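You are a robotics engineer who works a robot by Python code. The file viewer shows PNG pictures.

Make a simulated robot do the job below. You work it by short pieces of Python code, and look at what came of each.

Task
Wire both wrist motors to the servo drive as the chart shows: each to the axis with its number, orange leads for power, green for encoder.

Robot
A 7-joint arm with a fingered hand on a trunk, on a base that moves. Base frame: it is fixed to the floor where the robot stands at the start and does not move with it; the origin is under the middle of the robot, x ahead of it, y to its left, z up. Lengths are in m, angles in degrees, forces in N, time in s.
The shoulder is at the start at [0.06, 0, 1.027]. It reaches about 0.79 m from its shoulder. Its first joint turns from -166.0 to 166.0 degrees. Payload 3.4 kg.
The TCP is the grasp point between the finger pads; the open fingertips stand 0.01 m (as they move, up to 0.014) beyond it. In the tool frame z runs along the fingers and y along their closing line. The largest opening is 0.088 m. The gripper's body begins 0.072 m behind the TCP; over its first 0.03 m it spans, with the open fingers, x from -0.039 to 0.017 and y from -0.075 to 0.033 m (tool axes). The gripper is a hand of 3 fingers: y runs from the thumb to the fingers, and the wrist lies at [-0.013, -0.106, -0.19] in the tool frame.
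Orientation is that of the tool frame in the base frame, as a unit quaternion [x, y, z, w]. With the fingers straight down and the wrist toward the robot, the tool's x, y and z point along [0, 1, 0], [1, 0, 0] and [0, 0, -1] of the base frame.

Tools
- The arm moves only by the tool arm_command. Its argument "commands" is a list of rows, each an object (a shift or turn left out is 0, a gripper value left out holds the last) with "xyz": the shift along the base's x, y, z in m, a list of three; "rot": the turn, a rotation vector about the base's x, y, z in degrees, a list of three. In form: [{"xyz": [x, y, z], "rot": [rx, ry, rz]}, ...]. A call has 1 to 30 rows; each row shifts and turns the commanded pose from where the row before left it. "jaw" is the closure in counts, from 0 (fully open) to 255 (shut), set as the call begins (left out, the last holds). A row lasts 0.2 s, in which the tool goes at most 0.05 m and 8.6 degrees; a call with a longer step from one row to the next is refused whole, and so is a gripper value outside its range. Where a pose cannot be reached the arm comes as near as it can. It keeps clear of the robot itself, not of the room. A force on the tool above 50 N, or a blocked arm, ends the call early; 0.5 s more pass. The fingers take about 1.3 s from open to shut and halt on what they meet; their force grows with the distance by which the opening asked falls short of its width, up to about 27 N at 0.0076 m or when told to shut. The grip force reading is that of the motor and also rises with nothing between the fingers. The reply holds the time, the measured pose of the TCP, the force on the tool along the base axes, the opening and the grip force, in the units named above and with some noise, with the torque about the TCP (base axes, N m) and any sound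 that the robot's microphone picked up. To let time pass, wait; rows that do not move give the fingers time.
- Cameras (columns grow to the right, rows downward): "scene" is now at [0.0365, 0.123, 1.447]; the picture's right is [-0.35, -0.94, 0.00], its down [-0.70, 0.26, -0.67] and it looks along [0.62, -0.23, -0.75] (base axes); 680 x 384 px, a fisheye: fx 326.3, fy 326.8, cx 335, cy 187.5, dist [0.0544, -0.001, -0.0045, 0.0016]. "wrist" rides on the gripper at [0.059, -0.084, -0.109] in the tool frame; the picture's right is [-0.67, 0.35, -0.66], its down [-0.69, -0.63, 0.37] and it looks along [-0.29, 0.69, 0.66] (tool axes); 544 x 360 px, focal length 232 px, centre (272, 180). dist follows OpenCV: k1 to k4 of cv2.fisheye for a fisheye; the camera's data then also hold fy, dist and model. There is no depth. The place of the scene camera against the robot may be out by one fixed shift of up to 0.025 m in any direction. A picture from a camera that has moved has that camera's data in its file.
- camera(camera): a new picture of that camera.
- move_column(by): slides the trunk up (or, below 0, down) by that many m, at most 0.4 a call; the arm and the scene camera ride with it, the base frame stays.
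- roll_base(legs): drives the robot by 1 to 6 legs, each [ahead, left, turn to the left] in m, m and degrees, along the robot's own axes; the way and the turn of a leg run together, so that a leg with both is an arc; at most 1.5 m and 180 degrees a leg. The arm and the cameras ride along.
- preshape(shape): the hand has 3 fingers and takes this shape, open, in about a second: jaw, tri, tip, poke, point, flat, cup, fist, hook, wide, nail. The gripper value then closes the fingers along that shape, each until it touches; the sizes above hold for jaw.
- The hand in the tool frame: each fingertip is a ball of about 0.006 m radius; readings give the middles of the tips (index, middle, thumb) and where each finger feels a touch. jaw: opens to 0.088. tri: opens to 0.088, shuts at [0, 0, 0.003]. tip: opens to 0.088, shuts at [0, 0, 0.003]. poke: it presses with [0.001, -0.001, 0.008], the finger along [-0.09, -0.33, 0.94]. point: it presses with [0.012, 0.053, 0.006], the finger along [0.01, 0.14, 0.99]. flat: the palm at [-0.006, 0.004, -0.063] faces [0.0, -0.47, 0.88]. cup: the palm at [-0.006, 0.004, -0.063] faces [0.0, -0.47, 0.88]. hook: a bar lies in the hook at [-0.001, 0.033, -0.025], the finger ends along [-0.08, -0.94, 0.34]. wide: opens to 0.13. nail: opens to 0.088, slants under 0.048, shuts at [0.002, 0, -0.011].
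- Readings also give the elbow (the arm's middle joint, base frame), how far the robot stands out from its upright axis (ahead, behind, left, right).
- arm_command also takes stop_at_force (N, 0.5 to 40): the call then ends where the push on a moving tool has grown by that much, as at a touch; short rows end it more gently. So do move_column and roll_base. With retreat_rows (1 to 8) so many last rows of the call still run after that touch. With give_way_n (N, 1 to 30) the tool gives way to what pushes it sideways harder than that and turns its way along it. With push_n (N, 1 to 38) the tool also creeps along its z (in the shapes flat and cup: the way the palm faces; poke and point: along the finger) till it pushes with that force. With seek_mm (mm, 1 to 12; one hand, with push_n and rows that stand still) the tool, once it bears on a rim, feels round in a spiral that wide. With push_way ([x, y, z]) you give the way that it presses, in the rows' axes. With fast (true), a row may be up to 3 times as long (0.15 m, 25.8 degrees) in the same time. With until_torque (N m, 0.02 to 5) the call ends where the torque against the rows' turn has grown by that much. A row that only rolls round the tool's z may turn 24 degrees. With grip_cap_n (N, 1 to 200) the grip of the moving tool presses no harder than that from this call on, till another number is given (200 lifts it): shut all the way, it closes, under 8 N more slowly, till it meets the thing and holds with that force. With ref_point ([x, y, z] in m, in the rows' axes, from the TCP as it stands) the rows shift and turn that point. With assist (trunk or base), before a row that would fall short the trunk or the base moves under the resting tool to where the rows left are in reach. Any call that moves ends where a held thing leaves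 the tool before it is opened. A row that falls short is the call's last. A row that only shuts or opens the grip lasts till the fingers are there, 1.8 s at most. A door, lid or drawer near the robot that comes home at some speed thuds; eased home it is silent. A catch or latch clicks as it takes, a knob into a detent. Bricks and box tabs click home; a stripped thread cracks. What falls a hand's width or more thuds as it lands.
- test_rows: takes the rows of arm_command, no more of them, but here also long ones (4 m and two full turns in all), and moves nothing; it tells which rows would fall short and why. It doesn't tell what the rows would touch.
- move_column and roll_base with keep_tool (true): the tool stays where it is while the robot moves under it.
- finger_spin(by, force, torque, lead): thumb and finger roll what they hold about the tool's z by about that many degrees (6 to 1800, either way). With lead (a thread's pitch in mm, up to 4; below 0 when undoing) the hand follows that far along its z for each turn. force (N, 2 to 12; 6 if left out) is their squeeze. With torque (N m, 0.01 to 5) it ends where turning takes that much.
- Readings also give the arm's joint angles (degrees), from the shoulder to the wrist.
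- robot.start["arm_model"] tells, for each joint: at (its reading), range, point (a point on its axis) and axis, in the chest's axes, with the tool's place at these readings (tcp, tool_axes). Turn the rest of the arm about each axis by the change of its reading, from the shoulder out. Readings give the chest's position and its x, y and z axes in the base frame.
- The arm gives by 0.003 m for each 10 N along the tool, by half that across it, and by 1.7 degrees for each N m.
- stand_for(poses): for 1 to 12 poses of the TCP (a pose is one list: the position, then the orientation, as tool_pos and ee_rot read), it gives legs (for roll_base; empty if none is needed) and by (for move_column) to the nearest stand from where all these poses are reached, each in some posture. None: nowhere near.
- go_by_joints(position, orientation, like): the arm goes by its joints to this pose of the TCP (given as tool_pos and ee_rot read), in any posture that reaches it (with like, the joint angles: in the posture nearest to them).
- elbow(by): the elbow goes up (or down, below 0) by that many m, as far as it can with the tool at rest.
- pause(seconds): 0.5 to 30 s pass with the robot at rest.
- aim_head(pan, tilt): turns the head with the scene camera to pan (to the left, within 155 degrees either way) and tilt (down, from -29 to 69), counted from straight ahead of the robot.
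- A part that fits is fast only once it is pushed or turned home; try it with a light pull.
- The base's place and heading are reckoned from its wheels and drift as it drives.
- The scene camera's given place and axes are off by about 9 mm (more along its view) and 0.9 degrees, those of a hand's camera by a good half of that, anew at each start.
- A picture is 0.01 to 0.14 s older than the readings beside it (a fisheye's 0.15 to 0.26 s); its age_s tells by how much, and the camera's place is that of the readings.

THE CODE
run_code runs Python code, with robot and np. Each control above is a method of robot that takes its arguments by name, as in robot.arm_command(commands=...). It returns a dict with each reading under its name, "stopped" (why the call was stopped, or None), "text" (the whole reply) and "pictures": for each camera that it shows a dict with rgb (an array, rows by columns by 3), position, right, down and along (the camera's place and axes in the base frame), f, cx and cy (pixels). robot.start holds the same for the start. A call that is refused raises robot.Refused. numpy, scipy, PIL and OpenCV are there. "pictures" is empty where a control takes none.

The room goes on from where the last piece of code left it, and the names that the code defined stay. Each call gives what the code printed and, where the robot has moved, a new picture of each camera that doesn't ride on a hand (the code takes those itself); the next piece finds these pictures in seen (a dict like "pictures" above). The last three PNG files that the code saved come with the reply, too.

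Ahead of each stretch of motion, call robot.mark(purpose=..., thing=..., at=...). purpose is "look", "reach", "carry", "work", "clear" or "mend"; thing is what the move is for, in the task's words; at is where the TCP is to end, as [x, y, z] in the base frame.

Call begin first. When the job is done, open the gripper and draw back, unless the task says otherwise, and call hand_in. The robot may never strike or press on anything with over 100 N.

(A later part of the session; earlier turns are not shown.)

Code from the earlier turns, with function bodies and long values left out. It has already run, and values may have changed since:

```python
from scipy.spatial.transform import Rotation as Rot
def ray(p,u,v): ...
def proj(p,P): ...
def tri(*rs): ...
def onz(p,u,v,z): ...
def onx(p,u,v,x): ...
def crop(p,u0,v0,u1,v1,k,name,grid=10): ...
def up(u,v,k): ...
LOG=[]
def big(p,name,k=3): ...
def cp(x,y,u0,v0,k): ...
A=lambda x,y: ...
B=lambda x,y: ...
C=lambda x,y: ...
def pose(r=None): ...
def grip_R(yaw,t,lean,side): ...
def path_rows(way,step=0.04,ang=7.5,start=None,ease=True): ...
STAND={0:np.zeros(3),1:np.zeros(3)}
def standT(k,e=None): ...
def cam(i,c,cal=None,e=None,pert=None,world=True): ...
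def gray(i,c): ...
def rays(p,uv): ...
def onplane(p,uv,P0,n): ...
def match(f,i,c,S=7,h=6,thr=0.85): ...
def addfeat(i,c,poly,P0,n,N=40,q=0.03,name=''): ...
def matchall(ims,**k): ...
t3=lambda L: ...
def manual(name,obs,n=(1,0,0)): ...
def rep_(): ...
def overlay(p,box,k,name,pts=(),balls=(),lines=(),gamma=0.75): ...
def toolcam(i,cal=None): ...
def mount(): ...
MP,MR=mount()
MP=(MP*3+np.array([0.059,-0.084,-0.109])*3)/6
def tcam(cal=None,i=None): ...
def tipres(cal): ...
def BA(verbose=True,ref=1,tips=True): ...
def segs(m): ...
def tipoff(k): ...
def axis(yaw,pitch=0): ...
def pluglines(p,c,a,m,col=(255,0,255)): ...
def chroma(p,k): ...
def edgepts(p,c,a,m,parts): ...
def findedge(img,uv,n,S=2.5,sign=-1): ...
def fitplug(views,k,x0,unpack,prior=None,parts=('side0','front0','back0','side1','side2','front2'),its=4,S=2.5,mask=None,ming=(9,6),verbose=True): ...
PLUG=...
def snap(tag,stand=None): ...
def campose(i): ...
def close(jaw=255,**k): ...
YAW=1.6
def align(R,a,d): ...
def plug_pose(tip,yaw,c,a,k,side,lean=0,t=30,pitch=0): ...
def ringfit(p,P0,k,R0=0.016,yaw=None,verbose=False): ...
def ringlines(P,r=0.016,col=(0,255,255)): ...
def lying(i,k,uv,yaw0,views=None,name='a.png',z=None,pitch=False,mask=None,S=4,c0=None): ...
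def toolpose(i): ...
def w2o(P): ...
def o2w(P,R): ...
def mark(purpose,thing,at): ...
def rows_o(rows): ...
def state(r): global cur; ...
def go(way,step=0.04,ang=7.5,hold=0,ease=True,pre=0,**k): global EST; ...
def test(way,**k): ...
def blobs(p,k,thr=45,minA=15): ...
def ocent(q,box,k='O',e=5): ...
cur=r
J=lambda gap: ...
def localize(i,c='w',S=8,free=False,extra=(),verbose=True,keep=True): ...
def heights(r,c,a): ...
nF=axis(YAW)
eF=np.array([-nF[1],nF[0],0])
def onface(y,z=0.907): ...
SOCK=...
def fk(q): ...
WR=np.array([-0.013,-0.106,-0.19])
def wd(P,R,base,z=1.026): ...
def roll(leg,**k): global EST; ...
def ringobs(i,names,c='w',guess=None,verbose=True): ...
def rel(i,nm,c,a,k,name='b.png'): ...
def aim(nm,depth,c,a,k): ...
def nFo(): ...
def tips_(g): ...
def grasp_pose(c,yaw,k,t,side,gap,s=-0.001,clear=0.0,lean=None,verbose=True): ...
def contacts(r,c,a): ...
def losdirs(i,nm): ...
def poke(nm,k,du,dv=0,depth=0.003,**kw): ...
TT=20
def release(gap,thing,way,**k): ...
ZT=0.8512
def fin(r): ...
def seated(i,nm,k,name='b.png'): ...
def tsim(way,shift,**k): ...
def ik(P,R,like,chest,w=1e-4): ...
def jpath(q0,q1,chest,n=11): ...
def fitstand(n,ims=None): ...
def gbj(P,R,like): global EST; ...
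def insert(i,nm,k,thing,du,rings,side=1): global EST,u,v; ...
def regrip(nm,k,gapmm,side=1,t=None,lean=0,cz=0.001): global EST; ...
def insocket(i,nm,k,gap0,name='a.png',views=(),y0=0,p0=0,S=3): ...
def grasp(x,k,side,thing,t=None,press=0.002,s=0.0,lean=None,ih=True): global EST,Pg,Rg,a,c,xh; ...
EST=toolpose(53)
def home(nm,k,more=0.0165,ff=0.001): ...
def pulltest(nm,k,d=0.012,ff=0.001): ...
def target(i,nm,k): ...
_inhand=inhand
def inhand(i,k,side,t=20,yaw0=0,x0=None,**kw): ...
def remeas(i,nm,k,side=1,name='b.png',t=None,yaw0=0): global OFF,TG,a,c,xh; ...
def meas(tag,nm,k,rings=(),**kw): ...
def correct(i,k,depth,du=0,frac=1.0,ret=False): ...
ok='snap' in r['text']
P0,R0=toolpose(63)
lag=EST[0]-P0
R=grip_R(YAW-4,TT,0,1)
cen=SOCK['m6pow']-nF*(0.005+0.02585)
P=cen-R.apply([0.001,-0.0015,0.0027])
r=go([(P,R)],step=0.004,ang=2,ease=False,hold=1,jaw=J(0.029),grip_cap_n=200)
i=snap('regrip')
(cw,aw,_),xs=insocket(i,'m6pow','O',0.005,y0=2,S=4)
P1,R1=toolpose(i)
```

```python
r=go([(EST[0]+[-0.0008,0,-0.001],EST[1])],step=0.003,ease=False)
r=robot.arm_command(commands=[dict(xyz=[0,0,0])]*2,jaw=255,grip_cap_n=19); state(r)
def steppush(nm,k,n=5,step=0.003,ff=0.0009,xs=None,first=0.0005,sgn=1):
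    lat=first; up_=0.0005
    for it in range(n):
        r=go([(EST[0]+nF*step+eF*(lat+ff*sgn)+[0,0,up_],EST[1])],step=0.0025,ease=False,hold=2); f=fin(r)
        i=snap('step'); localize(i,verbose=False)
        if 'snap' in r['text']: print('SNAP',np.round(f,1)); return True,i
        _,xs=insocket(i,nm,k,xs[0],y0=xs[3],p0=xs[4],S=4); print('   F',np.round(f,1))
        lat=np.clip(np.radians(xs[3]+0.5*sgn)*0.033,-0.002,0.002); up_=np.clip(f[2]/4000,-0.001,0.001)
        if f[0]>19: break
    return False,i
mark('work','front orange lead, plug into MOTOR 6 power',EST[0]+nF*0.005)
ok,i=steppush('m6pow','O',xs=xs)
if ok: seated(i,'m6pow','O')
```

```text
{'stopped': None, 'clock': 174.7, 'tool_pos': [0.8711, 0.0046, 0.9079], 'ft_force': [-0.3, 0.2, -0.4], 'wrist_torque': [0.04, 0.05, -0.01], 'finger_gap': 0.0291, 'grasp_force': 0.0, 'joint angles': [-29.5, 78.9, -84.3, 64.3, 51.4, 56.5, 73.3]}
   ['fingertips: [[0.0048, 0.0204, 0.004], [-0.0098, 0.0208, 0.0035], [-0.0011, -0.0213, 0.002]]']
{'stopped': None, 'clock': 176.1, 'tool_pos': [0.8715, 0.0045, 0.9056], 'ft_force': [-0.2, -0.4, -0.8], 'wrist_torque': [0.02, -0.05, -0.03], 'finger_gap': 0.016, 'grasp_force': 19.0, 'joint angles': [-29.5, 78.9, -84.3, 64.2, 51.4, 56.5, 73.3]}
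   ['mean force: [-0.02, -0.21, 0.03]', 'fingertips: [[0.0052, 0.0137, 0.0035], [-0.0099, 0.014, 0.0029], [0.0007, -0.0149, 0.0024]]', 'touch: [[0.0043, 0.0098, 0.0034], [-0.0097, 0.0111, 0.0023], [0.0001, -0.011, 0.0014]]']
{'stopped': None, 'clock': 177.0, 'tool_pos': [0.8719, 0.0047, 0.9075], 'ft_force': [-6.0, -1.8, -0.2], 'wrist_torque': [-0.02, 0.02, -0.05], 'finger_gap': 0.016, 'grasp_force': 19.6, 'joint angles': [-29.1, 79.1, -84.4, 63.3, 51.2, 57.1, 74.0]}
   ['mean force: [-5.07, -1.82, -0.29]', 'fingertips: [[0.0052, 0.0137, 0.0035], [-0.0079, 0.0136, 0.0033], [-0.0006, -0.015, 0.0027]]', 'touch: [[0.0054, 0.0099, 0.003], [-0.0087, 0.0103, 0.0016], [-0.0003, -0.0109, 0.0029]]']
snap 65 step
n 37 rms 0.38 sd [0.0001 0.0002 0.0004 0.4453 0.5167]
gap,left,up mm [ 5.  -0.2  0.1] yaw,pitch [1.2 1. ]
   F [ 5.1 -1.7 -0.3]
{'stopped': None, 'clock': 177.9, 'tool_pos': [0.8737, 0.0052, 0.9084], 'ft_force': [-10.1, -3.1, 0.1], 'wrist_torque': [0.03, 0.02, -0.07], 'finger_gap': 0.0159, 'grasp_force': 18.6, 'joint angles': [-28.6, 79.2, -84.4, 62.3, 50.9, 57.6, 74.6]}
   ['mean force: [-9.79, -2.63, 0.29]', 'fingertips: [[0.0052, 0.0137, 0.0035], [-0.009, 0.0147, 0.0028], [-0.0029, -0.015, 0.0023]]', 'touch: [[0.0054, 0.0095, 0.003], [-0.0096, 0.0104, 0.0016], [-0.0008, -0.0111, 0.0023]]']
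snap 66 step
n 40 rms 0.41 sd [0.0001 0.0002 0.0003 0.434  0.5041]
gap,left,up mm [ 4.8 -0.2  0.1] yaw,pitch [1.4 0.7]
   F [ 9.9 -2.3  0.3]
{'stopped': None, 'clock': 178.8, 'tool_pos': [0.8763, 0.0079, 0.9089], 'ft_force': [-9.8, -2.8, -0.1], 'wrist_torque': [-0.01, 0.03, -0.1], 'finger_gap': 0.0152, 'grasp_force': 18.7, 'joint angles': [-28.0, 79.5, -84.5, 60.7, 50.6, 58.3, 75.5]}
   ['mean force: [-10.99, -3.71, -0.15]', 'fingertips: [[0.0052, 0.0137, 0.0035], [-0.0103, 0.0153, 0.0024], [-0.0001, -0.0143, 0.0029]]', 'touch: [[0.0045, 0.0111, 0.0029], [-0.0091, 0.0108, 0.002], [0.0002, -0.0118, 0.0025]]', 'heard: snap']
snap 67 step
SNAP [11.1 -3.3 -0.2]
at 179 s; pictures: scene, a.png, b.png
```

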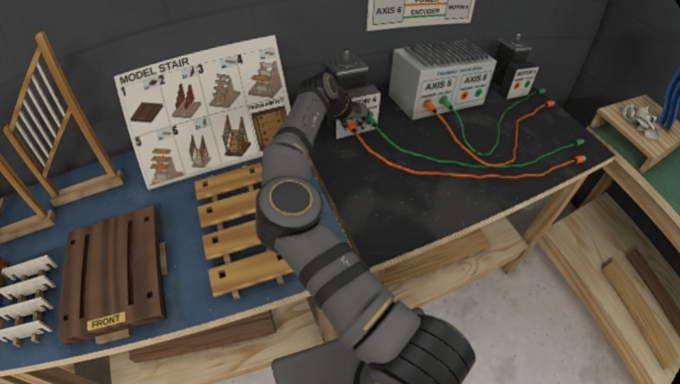

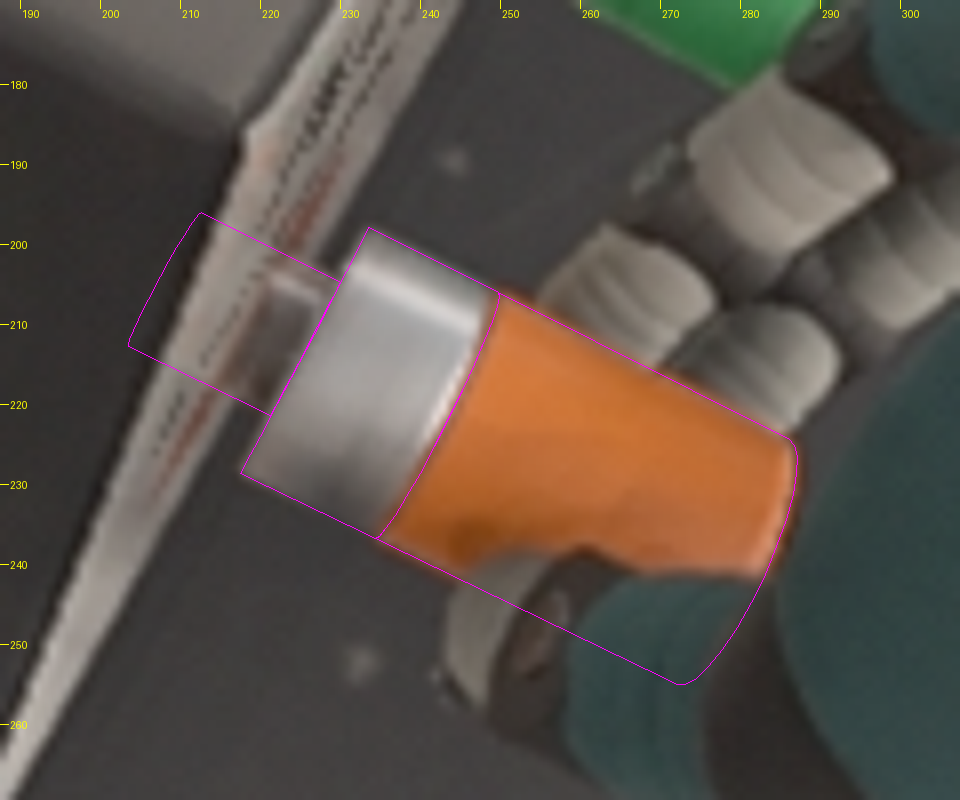

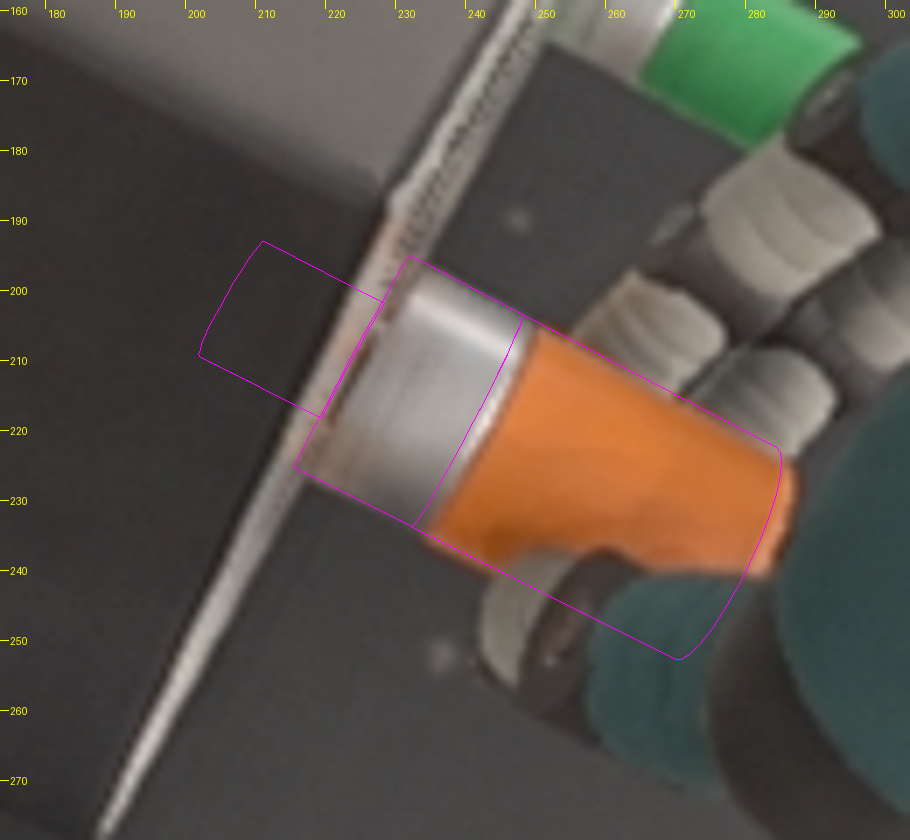

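```python
r=go([(EST[0]+nF*0.003,EST[1])],step=0.002,ease=False,hold=2); print(np.round(fin(r),1))
i=snap('seat'); localize(i); seated(i,'m6pow','O','a.png')
i=pulltest('m6pow','O',d=0.012,ff=0.0035)
_,xs=insocket(i,'m6pow','O',0.0005,name=None)
```

```text
{'stopped': None, 'clock': 179.7, 'tool_pos': [0.8783, 0.0066, 0.9081], 'ft_force': [-13.4, -4.2, 0.4], 'wrist_torque': [-0.01, 0.08, -0.09], 'finger_gap': 0.0151, 'grasp_force': 19.0, 'joint angles': [-27.3, 79.6, -84.4, 59.6, 50.5, 58.7, 75.9]}
   ['mean force: [-12.75, -3.47, -0.11]', 'fingertips: [[0.0052, 0.0137, 0.0035], [-0.0103, 0.0153, 0.0024], [-0.0001, -0.0143, 0.0029]]', 'touch: [[0.0054, 0.0109, 0.0028], [-0.0094, 0.0113, 0.0015], [-0.0006, -0.0112, 0.0026]]']
[12.9 -3.  -0.1]
snap 68 seat
loc 68 w n 4 med 0.35 [-0.0621  0.1456 -0.5815] [ 0.0066 -0.0218 -0.0613]
{'stopped': None, 'clock': 181.3, 'tool_pos': [0.874, 0.008, 0.9061], 'ft_force': [6.8, -0.5, -0.4], 'wrist_torque': [0.01, -0.03, 0.03], 'finger_gap': 0.0157, 'grasp_force': 17.7, 'joint angles': [-29.7, 78.7, -84.0, 64.2, 51.0, 56.2, 73.7]}
   ['mean force: [6.02, -0.66, 0.16]', 'fingertips: [[0.0059, 0.0131, 0.0032], [-0.0089, 0.0144, 0.003], [0.0032, -0.0151, 0.0025]]', 'touch: [[0.0069, 0.0102, 0.0032], [-0.0081, 0.0105, 0.0021], [0.0031, -0.0111, 0.0018]]']
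force in,left,up [-6.  -0.9  0.2]
snap 69 pull
n 38 rms 0.48 sd [0.0002 0.0003 0.0004 0.6961 0.9786]
gap,left,up mm [ 0.9  0.3 -0. ] yaw,pitch [-1.9  2. ]
Traceback (most recent call last):
  File "code90", line 5, in <module>
    _,xs=insocket(i,'m6pow','O',0.0005,name=None)
         ~~~~~~~~^^^^^^^^^^^^^^^^^^^^^^^^^^^^^^^^
  File "code71", line 14, in insocket
    u_,v_=proj(q,SOCK[nm])[0].astype(int); overlay(q,(u_-30,v_-40,u_+90,v_+60),8,name,lines=pluglines(q,*un(x))); return un(x),x
                                           ~~~~~~~^^^^^^^^^^^^^^^^^^^^^^^^^^^^^^^^^^^^^^^^^^^^^^^^^^^^^^^^^^^^^^
  File "code11", line 6, in overlay
    im=crop(q,u0,v0,u1,v1,k,name); d=ImageDraw.Draw(im)
  File "code2", line 40, in crop
    im.save(name); return im
    ~~~~~~~^^^^^^
ValueError: unknown file extension:
at 181 s; pictures: scene, a.png, b.png
```

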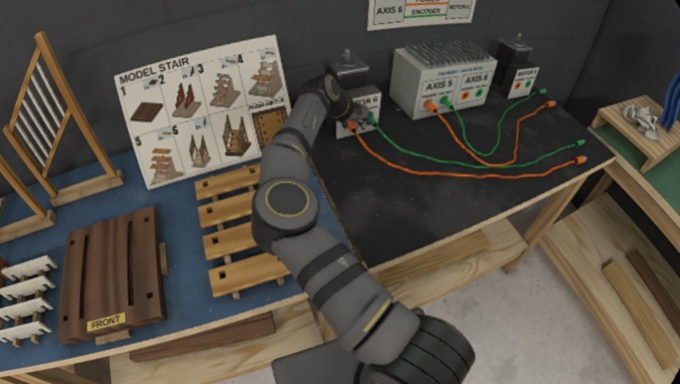

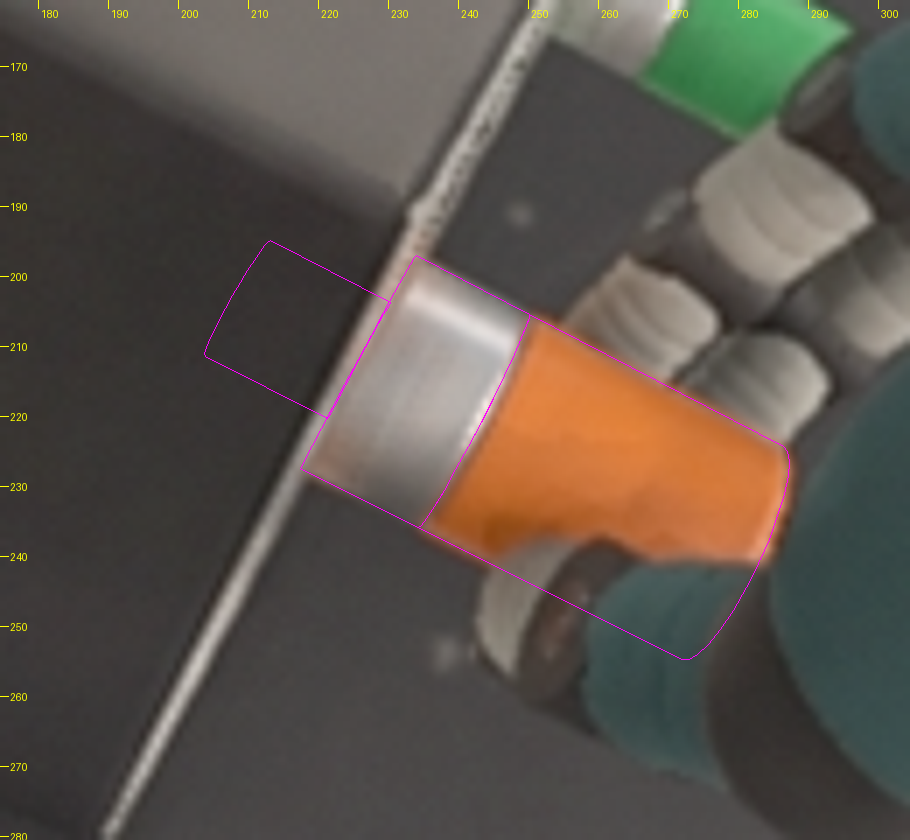

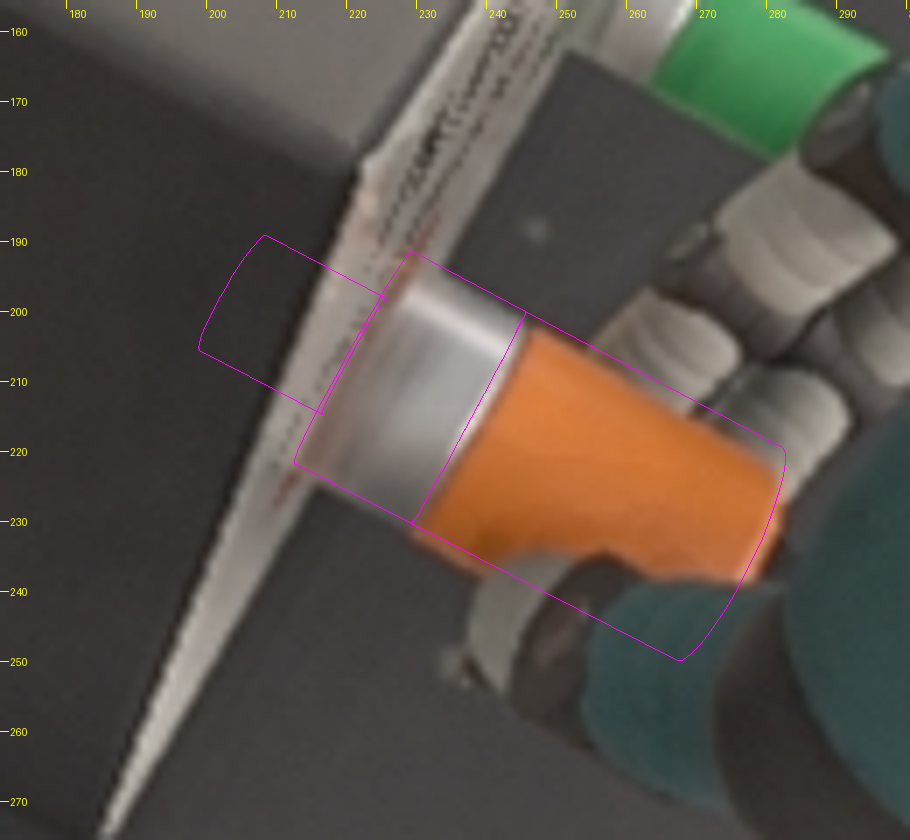

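```python
localize(69,'s')
crop(LOG[32]['s'],440,60,680,384,4,'a.png',20)
crop(LOG[69]['s'],470,60,640,200,7,'b.png',10)
q=cam(69,'s')
for nm,uv in (('G2R',(542,91)),('O2R',(550,103)),('G1R',(579,142)),('O1R',(581,159))): print(nm,onz(q,*uv,ZT+0.01))
```

```text
loc 69 s n 88 med 0.17 [ 0.0767 -0.5095 -0.0432] [-0.0399 -0.0009 -0.1005]
G2R [ 0.9221 -0.8382  0.8612]
O2R [ 0.8461 -0.8014  0.8612]
G1R [ 0.6368 -0.7256  0.8612]
O1R [ 0.574  -0.655   0.8612]
at 181 s; pictures: a.png, b.png
```

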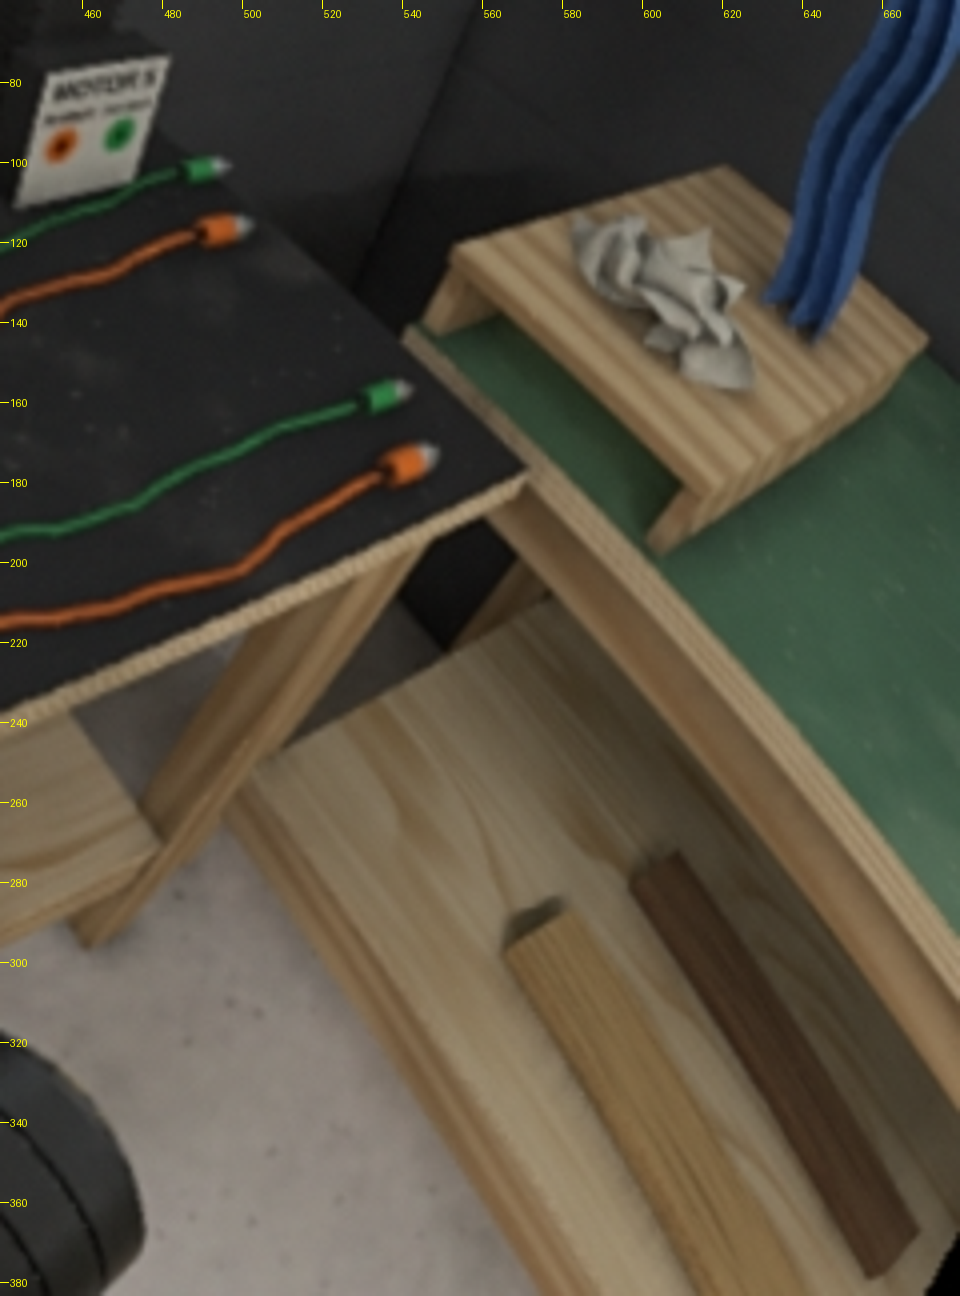

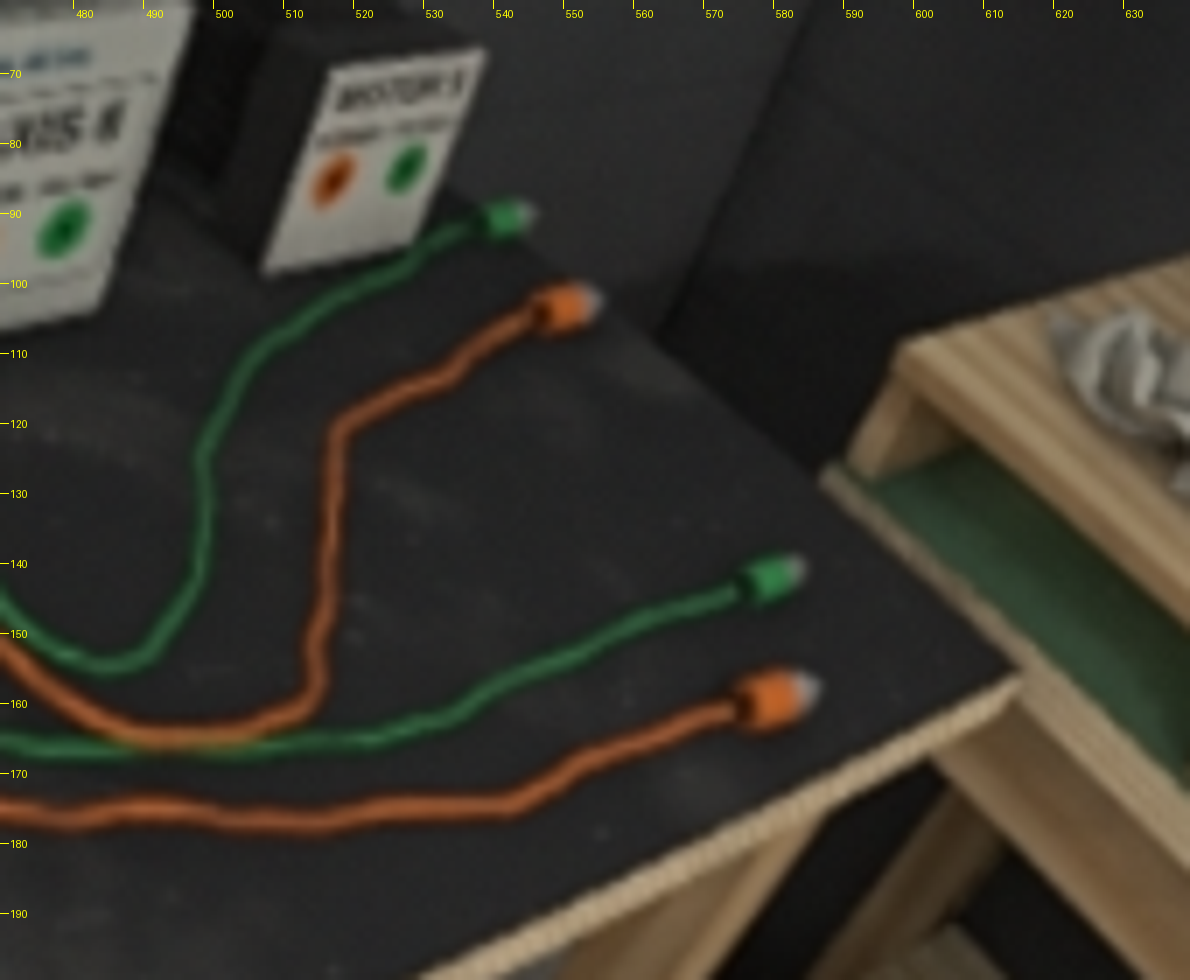

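```python
import inspect
from PIL import Image
i=len(LOG)-1
print(i,EST[0],cur['joint angles'],cur['robot x, y, heading'])
Image.fromarray(LOG[i]['s']['rgb']).resize((1360,768),Image.LANCZOS).save('s.png')
Image.fromarray(LOG[i]['w']['rgb']).resize((1088,720),Image.LANCZOS).save('w.png')
print([(j,l['tag'],l['stand']) for j,l in enumerate(LOG)])
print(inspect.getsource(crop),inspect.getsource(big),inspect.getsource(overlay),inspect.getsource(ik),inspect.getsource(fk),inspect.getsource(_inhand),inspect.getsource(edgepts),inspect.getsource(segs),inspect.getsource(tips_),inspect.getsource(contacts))
print(PLUG,STAND,MP,MR.as_matrix(),WR)
```

```text
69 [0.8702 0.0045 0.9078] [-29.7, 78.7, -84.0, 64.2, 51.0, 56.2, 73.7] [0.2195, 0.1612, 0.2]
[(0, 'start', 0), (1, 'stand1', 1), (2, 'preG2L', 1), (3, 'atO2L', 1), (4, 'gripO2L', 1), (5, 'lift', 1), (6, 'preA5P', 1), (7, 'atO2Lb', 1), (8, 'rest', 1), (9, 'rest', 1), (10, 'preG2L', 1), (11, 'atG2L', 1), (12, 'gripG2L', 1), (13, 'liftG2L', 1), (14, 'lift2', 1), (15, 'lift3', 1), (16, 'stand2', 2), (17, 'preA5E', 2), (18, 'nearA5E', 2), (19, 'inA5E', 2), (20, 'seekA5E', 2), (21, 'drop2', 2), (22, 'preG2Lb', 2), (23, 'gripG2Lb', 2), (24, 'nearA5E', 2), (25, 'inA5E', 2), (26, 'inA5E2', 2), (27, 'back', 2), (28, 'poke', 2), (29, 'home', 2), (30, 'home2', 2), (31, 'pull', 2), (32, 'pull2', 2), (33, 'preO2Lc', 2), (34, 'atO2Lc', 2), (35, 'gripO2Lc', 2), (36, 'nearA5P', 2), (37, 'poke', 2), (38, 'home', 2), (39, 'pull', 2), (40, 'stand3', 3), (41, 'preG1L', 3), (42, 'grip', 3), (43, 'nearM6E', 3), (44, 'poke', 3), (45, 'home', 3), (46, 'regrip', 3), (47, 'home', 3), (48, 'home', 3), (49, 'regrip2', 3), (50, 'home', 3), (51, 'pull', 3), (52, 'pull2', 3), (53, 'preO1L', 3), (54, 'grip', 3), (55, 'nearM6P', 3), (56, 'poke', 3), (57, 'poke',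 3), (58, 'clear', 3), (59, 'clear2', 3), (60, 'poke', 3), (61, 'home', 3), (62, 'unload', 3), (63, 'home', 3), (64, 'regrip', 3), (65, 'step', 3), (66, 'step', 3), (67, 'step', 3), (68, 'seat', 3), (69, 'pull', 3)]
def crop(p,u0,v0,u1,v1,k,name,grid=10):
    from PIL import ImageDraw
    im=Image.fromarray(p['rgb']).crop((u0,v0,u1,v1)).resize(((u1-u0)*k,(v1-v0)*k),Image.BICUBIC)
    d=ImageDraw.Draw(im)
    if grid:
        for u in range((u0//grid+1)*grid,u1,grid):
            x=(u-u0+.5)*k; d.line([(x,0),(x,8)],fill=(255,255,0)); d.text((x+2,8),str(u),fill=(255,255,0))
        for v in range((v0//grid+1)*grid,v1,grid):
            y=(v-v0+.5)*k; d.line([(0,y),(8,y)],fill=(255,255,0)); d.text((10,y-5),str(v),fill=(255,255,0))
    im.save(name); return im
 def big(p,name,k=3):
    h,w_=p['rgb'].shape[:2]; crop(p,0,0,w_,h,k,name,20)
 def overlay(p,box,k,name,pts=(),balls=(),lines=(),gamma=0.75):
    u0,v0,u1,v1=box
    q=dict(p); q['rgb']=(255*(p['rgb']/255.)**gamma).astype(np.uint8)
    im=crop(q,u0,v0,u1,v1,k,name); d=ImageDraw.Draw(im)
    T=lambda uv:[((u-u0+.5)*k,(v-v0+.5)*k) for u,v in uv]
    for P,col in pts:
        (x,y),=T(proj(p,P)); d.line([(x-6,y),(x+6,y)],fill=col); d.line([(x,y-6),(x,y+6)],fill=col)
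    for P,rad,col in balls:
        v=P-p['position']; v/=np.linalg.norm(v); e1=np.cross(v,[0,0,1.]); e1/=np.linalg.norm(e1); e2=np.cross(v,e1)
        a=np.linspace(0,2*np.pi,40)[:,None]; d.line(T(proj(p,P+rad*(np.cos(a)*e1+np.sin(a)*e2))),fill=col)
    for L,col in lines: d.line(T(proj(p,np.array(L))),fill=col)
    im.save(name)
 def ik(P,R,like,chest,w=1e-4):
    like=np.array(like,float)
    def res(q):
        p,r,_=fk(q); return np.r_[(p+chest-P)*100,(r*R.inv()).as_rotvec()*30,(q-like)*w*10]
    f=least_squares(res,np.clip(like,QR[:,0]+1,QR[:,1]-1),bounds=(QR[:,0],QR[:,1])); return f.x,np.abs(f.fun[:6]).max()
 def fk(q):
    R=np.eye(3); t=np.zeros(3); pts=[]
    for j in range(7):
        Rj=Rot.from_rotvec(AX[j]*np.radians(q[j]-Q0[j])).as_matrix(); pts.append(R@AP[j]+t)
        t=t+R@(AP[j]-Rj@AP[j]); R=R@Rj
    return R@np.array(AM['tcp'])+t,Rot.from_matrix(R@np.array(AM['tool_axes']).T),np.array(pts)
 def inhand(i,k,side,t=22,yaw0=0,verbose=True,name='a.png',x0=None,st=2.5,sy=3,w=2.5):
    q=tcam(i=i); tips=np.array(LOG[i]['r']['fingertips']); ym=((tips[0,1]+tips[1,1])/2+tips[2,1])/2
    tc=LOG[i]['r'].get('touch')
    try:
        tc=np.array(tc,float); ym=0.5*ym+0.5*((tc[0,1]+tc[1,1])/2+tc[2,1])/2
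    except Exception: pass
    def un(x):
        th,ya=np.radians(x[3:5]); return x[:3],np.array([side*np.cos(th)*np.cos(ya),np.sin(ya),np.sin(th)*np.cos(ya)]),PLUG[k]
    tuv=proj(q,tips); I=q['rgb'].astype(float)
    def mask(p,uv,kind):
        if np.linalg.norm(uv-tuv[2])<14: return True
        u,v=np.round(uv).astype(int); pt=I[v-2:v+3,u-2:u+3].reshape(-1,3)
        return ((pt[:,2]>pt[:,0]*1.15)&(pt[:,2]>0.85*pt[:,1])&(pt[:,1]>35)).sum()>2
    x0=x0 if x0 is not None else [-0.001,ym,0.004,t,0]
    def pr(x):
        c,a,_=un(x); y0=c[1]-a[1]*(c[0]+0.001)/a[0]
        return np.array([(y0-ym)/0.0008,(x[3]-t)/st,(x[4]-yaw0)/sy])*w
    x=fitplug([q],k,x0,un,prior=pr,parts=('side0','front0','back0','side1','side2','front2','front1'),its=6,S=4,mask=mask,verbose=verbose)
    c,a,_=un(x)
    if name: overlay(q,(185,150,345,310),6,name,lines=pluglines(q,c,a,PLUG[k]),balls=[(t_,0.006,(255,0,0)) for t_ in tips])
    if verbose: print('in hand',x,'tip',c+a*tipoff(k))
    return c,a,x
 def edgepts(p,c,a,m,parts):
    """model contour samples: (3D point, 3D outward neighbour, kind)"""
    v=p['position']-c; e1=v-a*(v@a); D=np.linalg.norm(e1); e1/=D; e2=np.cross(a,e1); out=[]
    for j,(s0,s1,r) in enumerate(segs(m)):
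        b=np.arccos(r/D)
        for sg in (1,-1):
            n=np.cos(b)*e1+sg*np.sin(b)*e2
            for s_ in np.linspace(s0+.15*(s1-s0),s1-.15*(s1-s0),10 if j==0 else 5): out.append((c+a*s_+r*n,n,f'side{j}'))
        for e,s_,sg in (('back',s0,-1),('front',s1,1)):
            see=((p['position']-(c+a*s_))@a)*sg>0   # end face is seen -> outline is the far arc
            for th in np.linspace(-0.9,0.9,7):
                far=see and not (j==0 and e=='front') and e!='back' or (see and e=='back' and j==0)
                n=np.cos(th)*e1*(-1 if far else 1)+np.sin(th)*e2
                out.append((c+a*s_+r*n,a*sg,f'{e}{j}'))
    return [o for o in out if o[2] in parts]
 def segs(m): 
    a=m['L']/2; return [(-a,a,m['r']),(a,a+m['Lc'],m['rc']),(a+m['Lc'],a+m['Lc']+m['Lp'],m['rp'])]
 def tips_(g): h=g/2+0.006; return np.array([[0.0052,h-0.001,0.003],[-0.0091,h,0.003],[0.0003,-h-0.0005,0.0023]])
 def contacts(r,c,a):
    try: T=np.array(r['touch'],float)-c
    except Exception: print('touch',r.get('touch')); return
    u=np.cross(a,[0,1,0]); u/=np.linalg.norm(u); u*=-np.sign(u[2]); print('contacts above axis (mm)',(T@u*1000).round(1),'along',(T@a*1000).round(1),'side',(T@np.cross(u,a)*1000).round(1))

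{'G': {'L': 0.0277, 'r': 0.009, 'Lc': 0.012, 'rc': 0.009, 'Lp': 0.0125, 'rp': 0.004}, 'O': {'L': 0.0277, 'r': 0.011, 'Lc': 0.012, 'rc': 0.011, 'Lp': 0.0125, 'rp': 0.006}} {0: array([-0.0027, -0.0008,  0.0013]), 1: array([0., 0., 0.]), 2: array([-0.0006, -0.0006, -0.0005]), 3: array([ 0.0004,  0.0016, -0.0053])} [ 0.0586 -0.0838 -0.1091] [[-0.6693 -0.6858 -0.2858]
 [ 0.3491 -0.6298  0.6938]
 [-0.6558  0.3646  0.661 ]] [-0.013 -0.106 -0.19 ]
at 181 s; pictures: s.png, w.png
```

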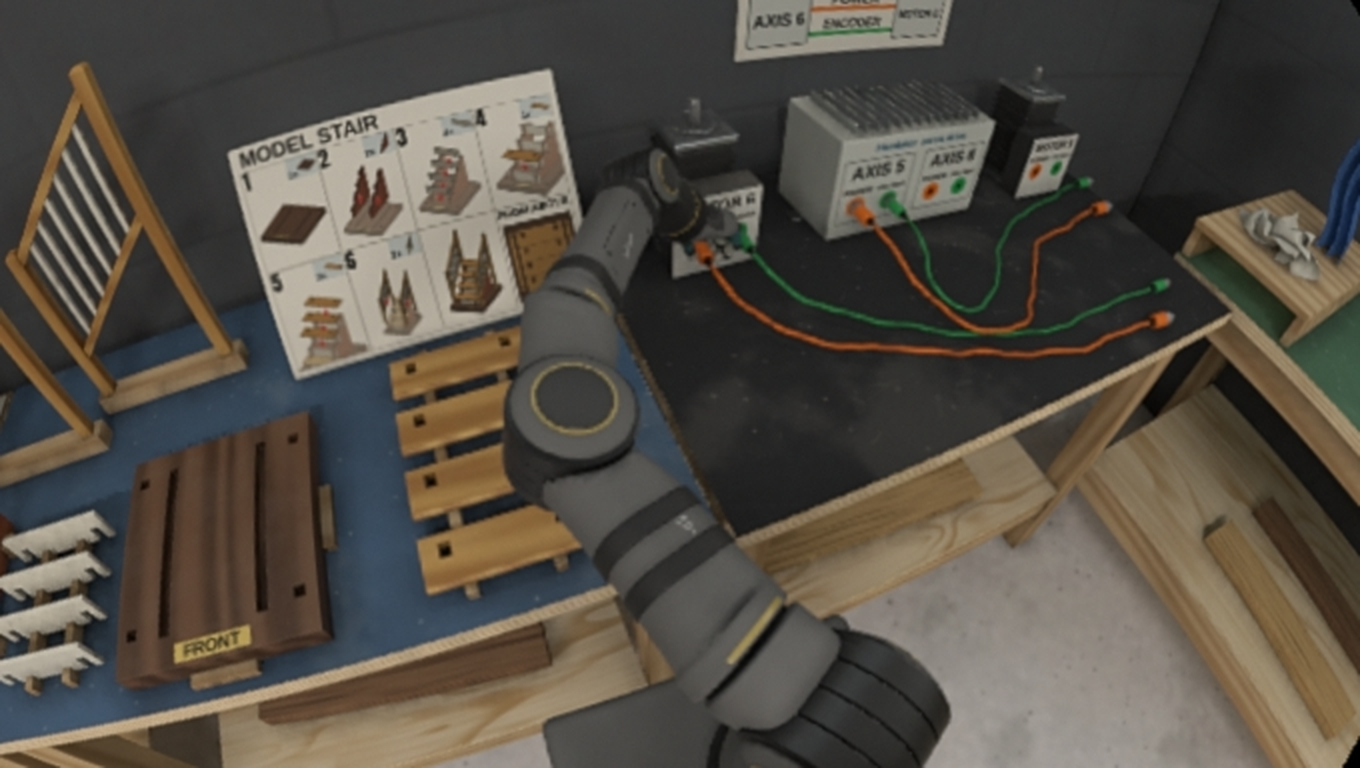

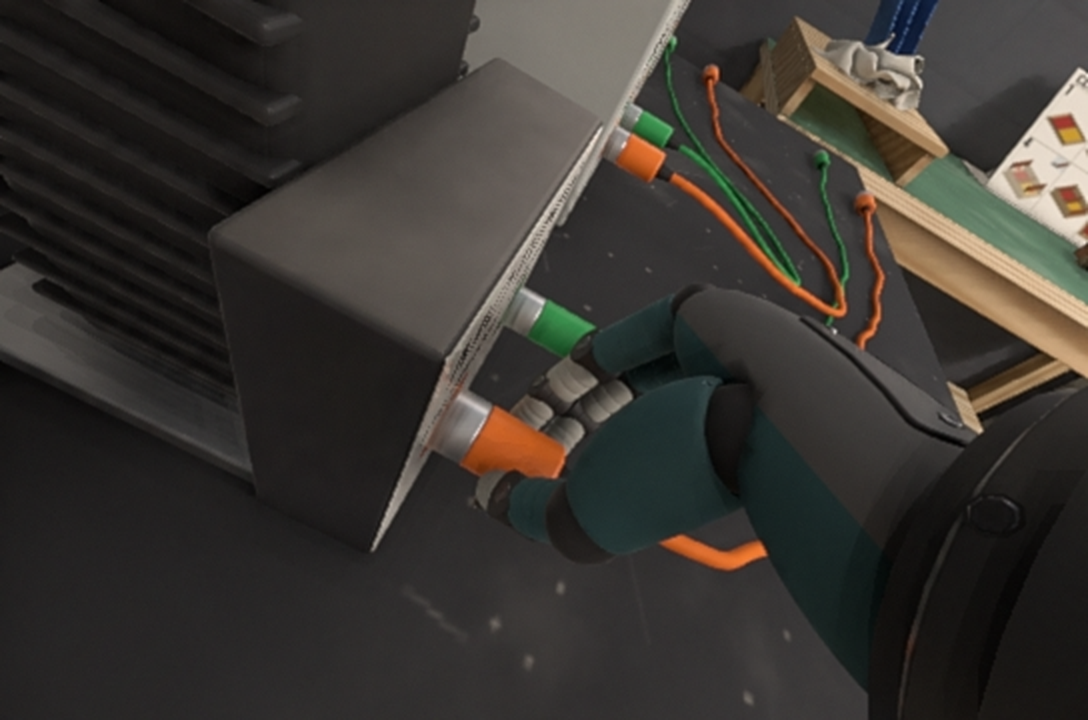

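```python
for j in (0,1,16,32,39,40,45,52,60,69):
    q=cam(j,'s'); print(j,LOG[j]['r']['clock'],q['position'].round(3),q['along'].round(2),proj(q,np.array([0.92,-0.84,0.86]))[0].round(0))
ims=[]
for j in (32,39,40,45,52,60,69):
    q=cam(j,'s'); u_,v_=proj(q,np.array([0.88,-0.80,0.86]))[0].astype(int)
    ims.append(np.array(crop(q,u_-35,v_-30,u_+25,v_+30,6,'t.png',grid=0)))
Image.fromarray(np.vstack([np.hstack(ims[:4]),np.hstack(ims[4:]+[ims[0]*0])])).save('a.png')
big(cam(32,'s'),'b.png',2); big(cam(0,'s'),'c.png',2)
```

```text
0 0.0 [0.023 0.125 1.432] [ 0.62 -0.23 -0.75] [479.  66.]
1 1.9 [0.223 0.106 1.434] [ 0.62 -0.23 -0.75] [508.  93.]
16 40.8 [ 0.255 -0.013  1.433] [ 0.62 -0.23 -0.75] [491. 101.]
32 84.1 [ 0.256 -0.014  1.432] [ 0.62 -0.23 -0.75] [492. 101.]
39 108.6 [ 0.256 -0.014  1.433] [ 0.62 -0.23 -0.75] [492. 101.]
40 114.3 [0.249 0.289 1.434] [ 0.62 -0.23 -0.75] [543.  91.]
45 130.2 [0.249 0.287 1.434] [ 0.62 -0.23 -0.75] [542.  91.]
52 147.3 [0.251 0.286 1.434] [ 0.62 -0.23 -0.75] [542.  91.]
60 167.1 [0.25  0.286 1.434] [ 0.62 -0.23 -0.75] [542.  91.]
69 181.3 [0.252 0.286 1.435] [ 0.62 -0.23 -0.75] [543.  91.]
at 181 s; pictures: a.png, b.png, c.png
```

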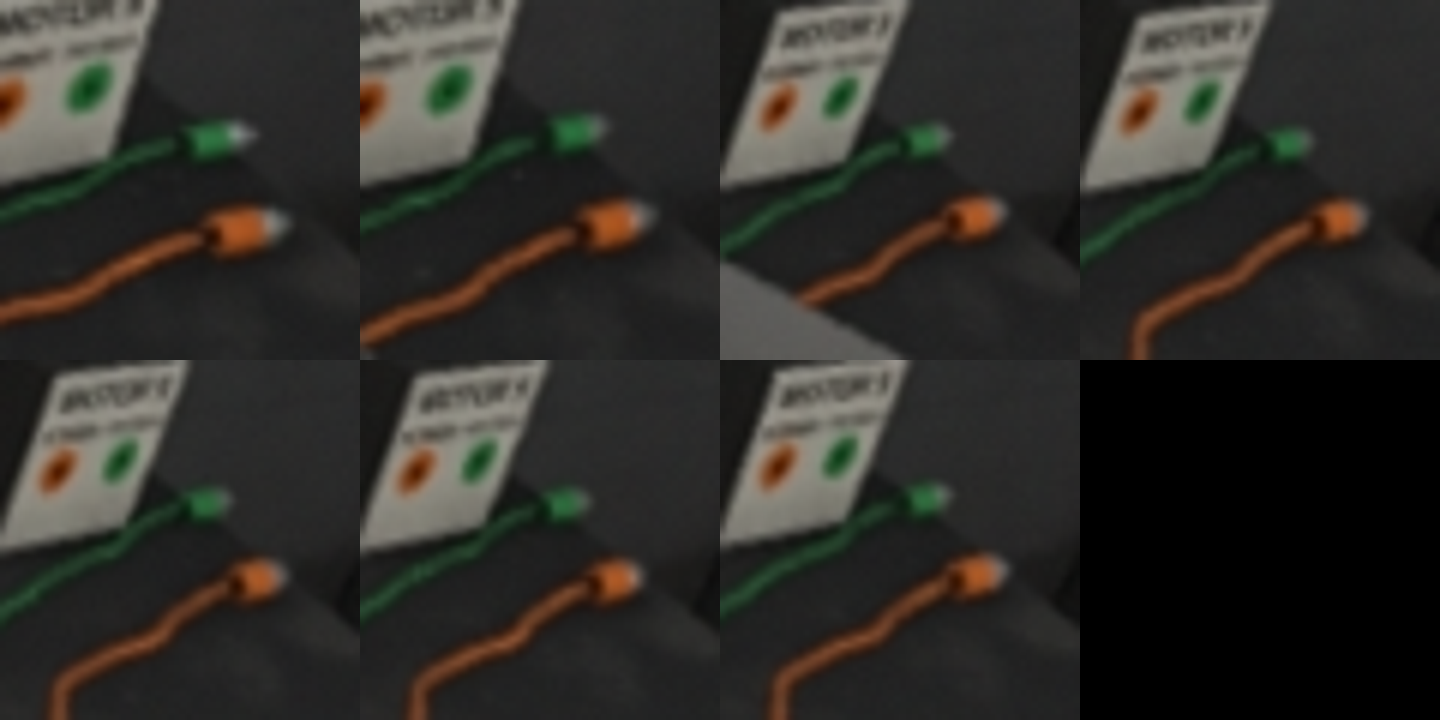

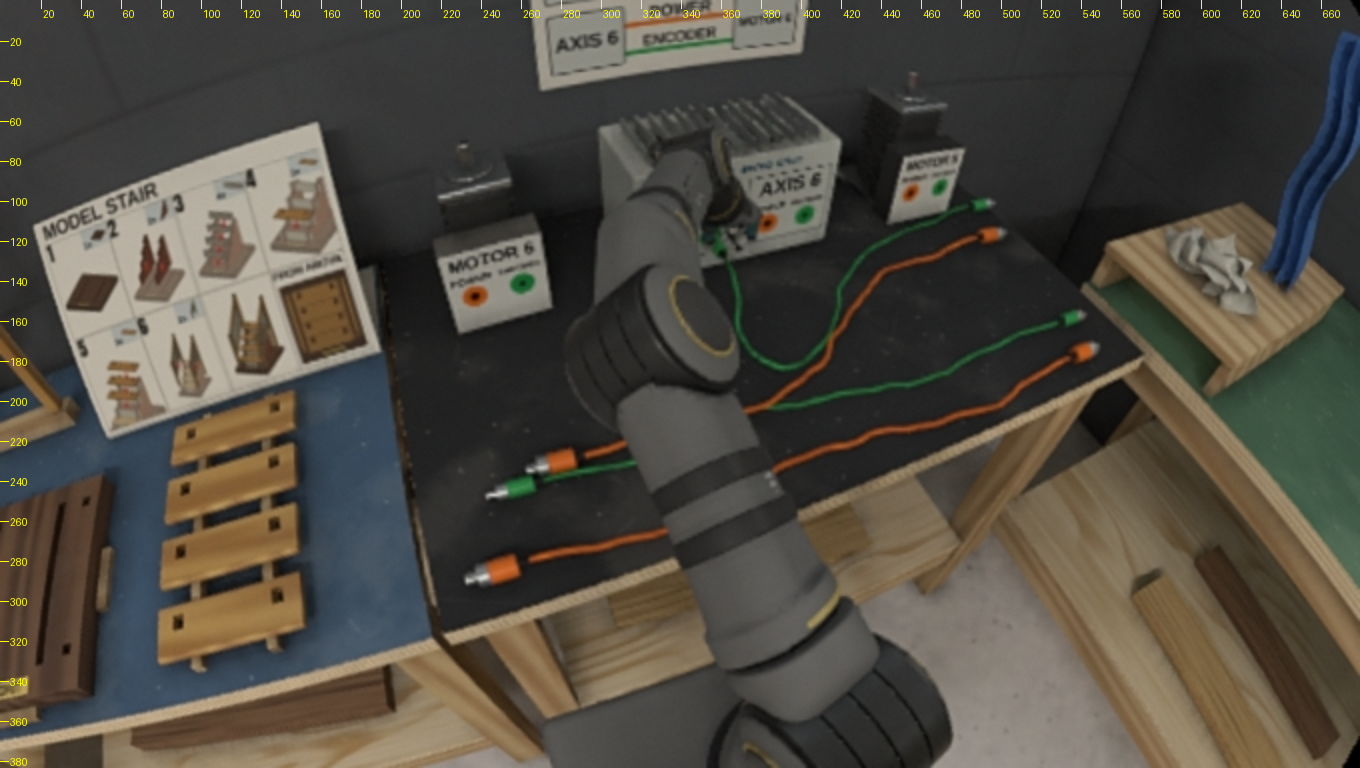

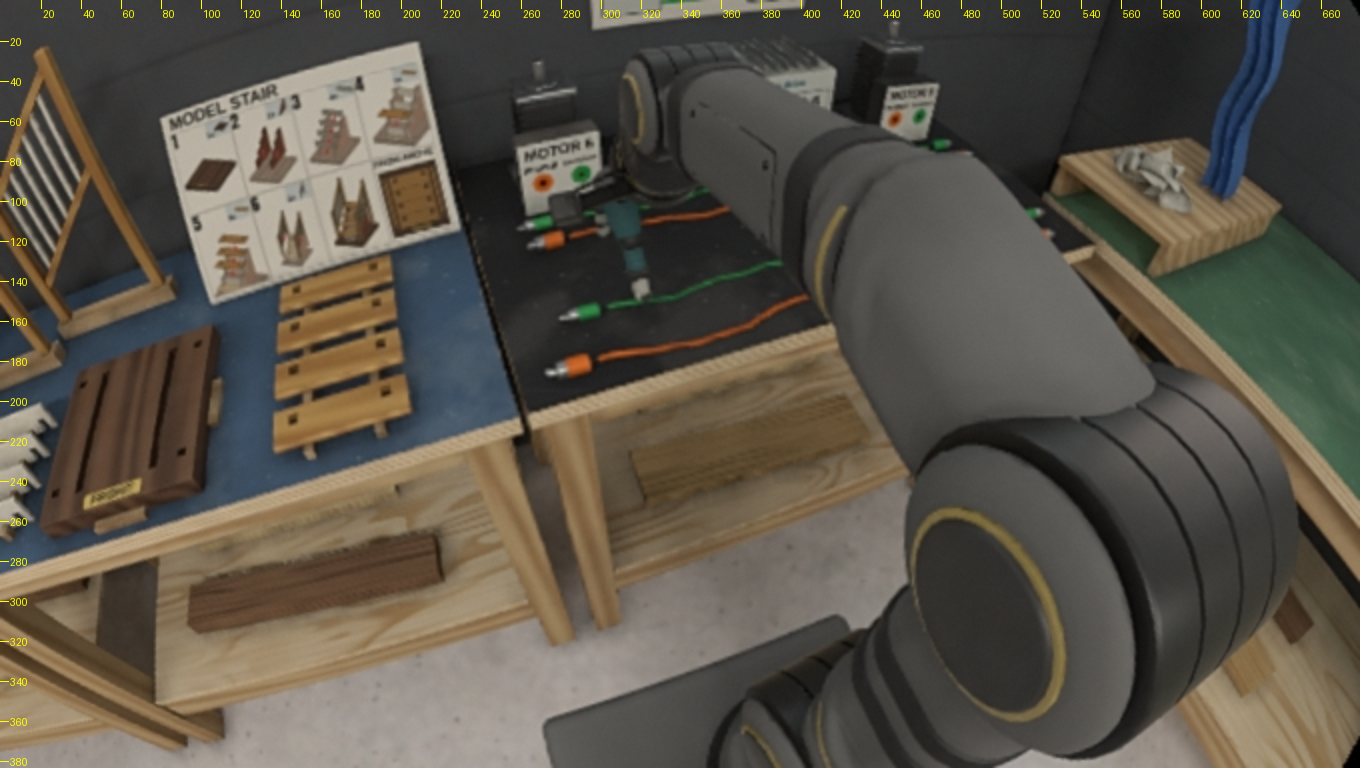

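```python
def plane(q,uvs):
    D=np.array([ray(q,*uv)[1] for uv in uvs]); n=np.linalg.svd(D)[2][-1]; return n,n@q['position']
def line2(pl1,pl2):
    for x in (0.0,0.3,0.6):
        A=np.array([pl1[0][1:],pl2[0][1:]]); b=np.array([pl1[1]-pl1[0][0]*x,pl2[1]-pl2[0][0]*x]); print('  x',x,'y,z',np.linalg.solve(A,b).round(3))
crop(cam(32,'s'),480,120,680,384,4,'a.png',grid=20); crop(cam(69,'s'),480,100,680,384,4,'b.png',grid=20)
print(cur['text'])
```

```text
clock: 181.3
tool_pos: [0.874, 0.008, 0.9061]
ee_rot: [0.984, -0.019, 0.177, 0.002]
ft_force: [6.8, -0.5, -0.4]
mean force: [6.02, -0.66, 0.16]
wrist_torque: [0.01, -0.03, 0.03]
finger_gap: 0.0157
grasp_force: 17.7
shape: jaw
fingertips: [[0.0059, 0.0131, 0.0032], [-0.0089, 0.0144, 0.003], [0.0032, -0.0151, 0.0025]]
touch: [[0.0069, 0.0102, 0.0032], [-0.0081, 0.0105, 0.0021], [0.0031, -0.0111, 0.0018]]
joint angles: [-29.7, 78.7, -84.0, 64.2, 51.0, 56.2, 73.7]
elbow: [0.5223, 0.2579, 1.0756]
joints allow a turn about the tool's z of: [30.0, -40.0]
trunk travel left (down, up): [-0.501, 0.089]
robot x, y, heading: [0.2195, 0.1612, 0.2]
stands out: [0.683, 0.274, 0.275, 0.275]
chest position: [0.2233, 0.1608, 1.027]
chest axes: [[1.0, 0.0063, -0.001], [-0.0063, 1.0, -0.0005], [0.001, 0.0006, 1.0]]
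head pan, tilt: [-20.2, 48.3]
at 181 s; pictures: a.png, b.png
```

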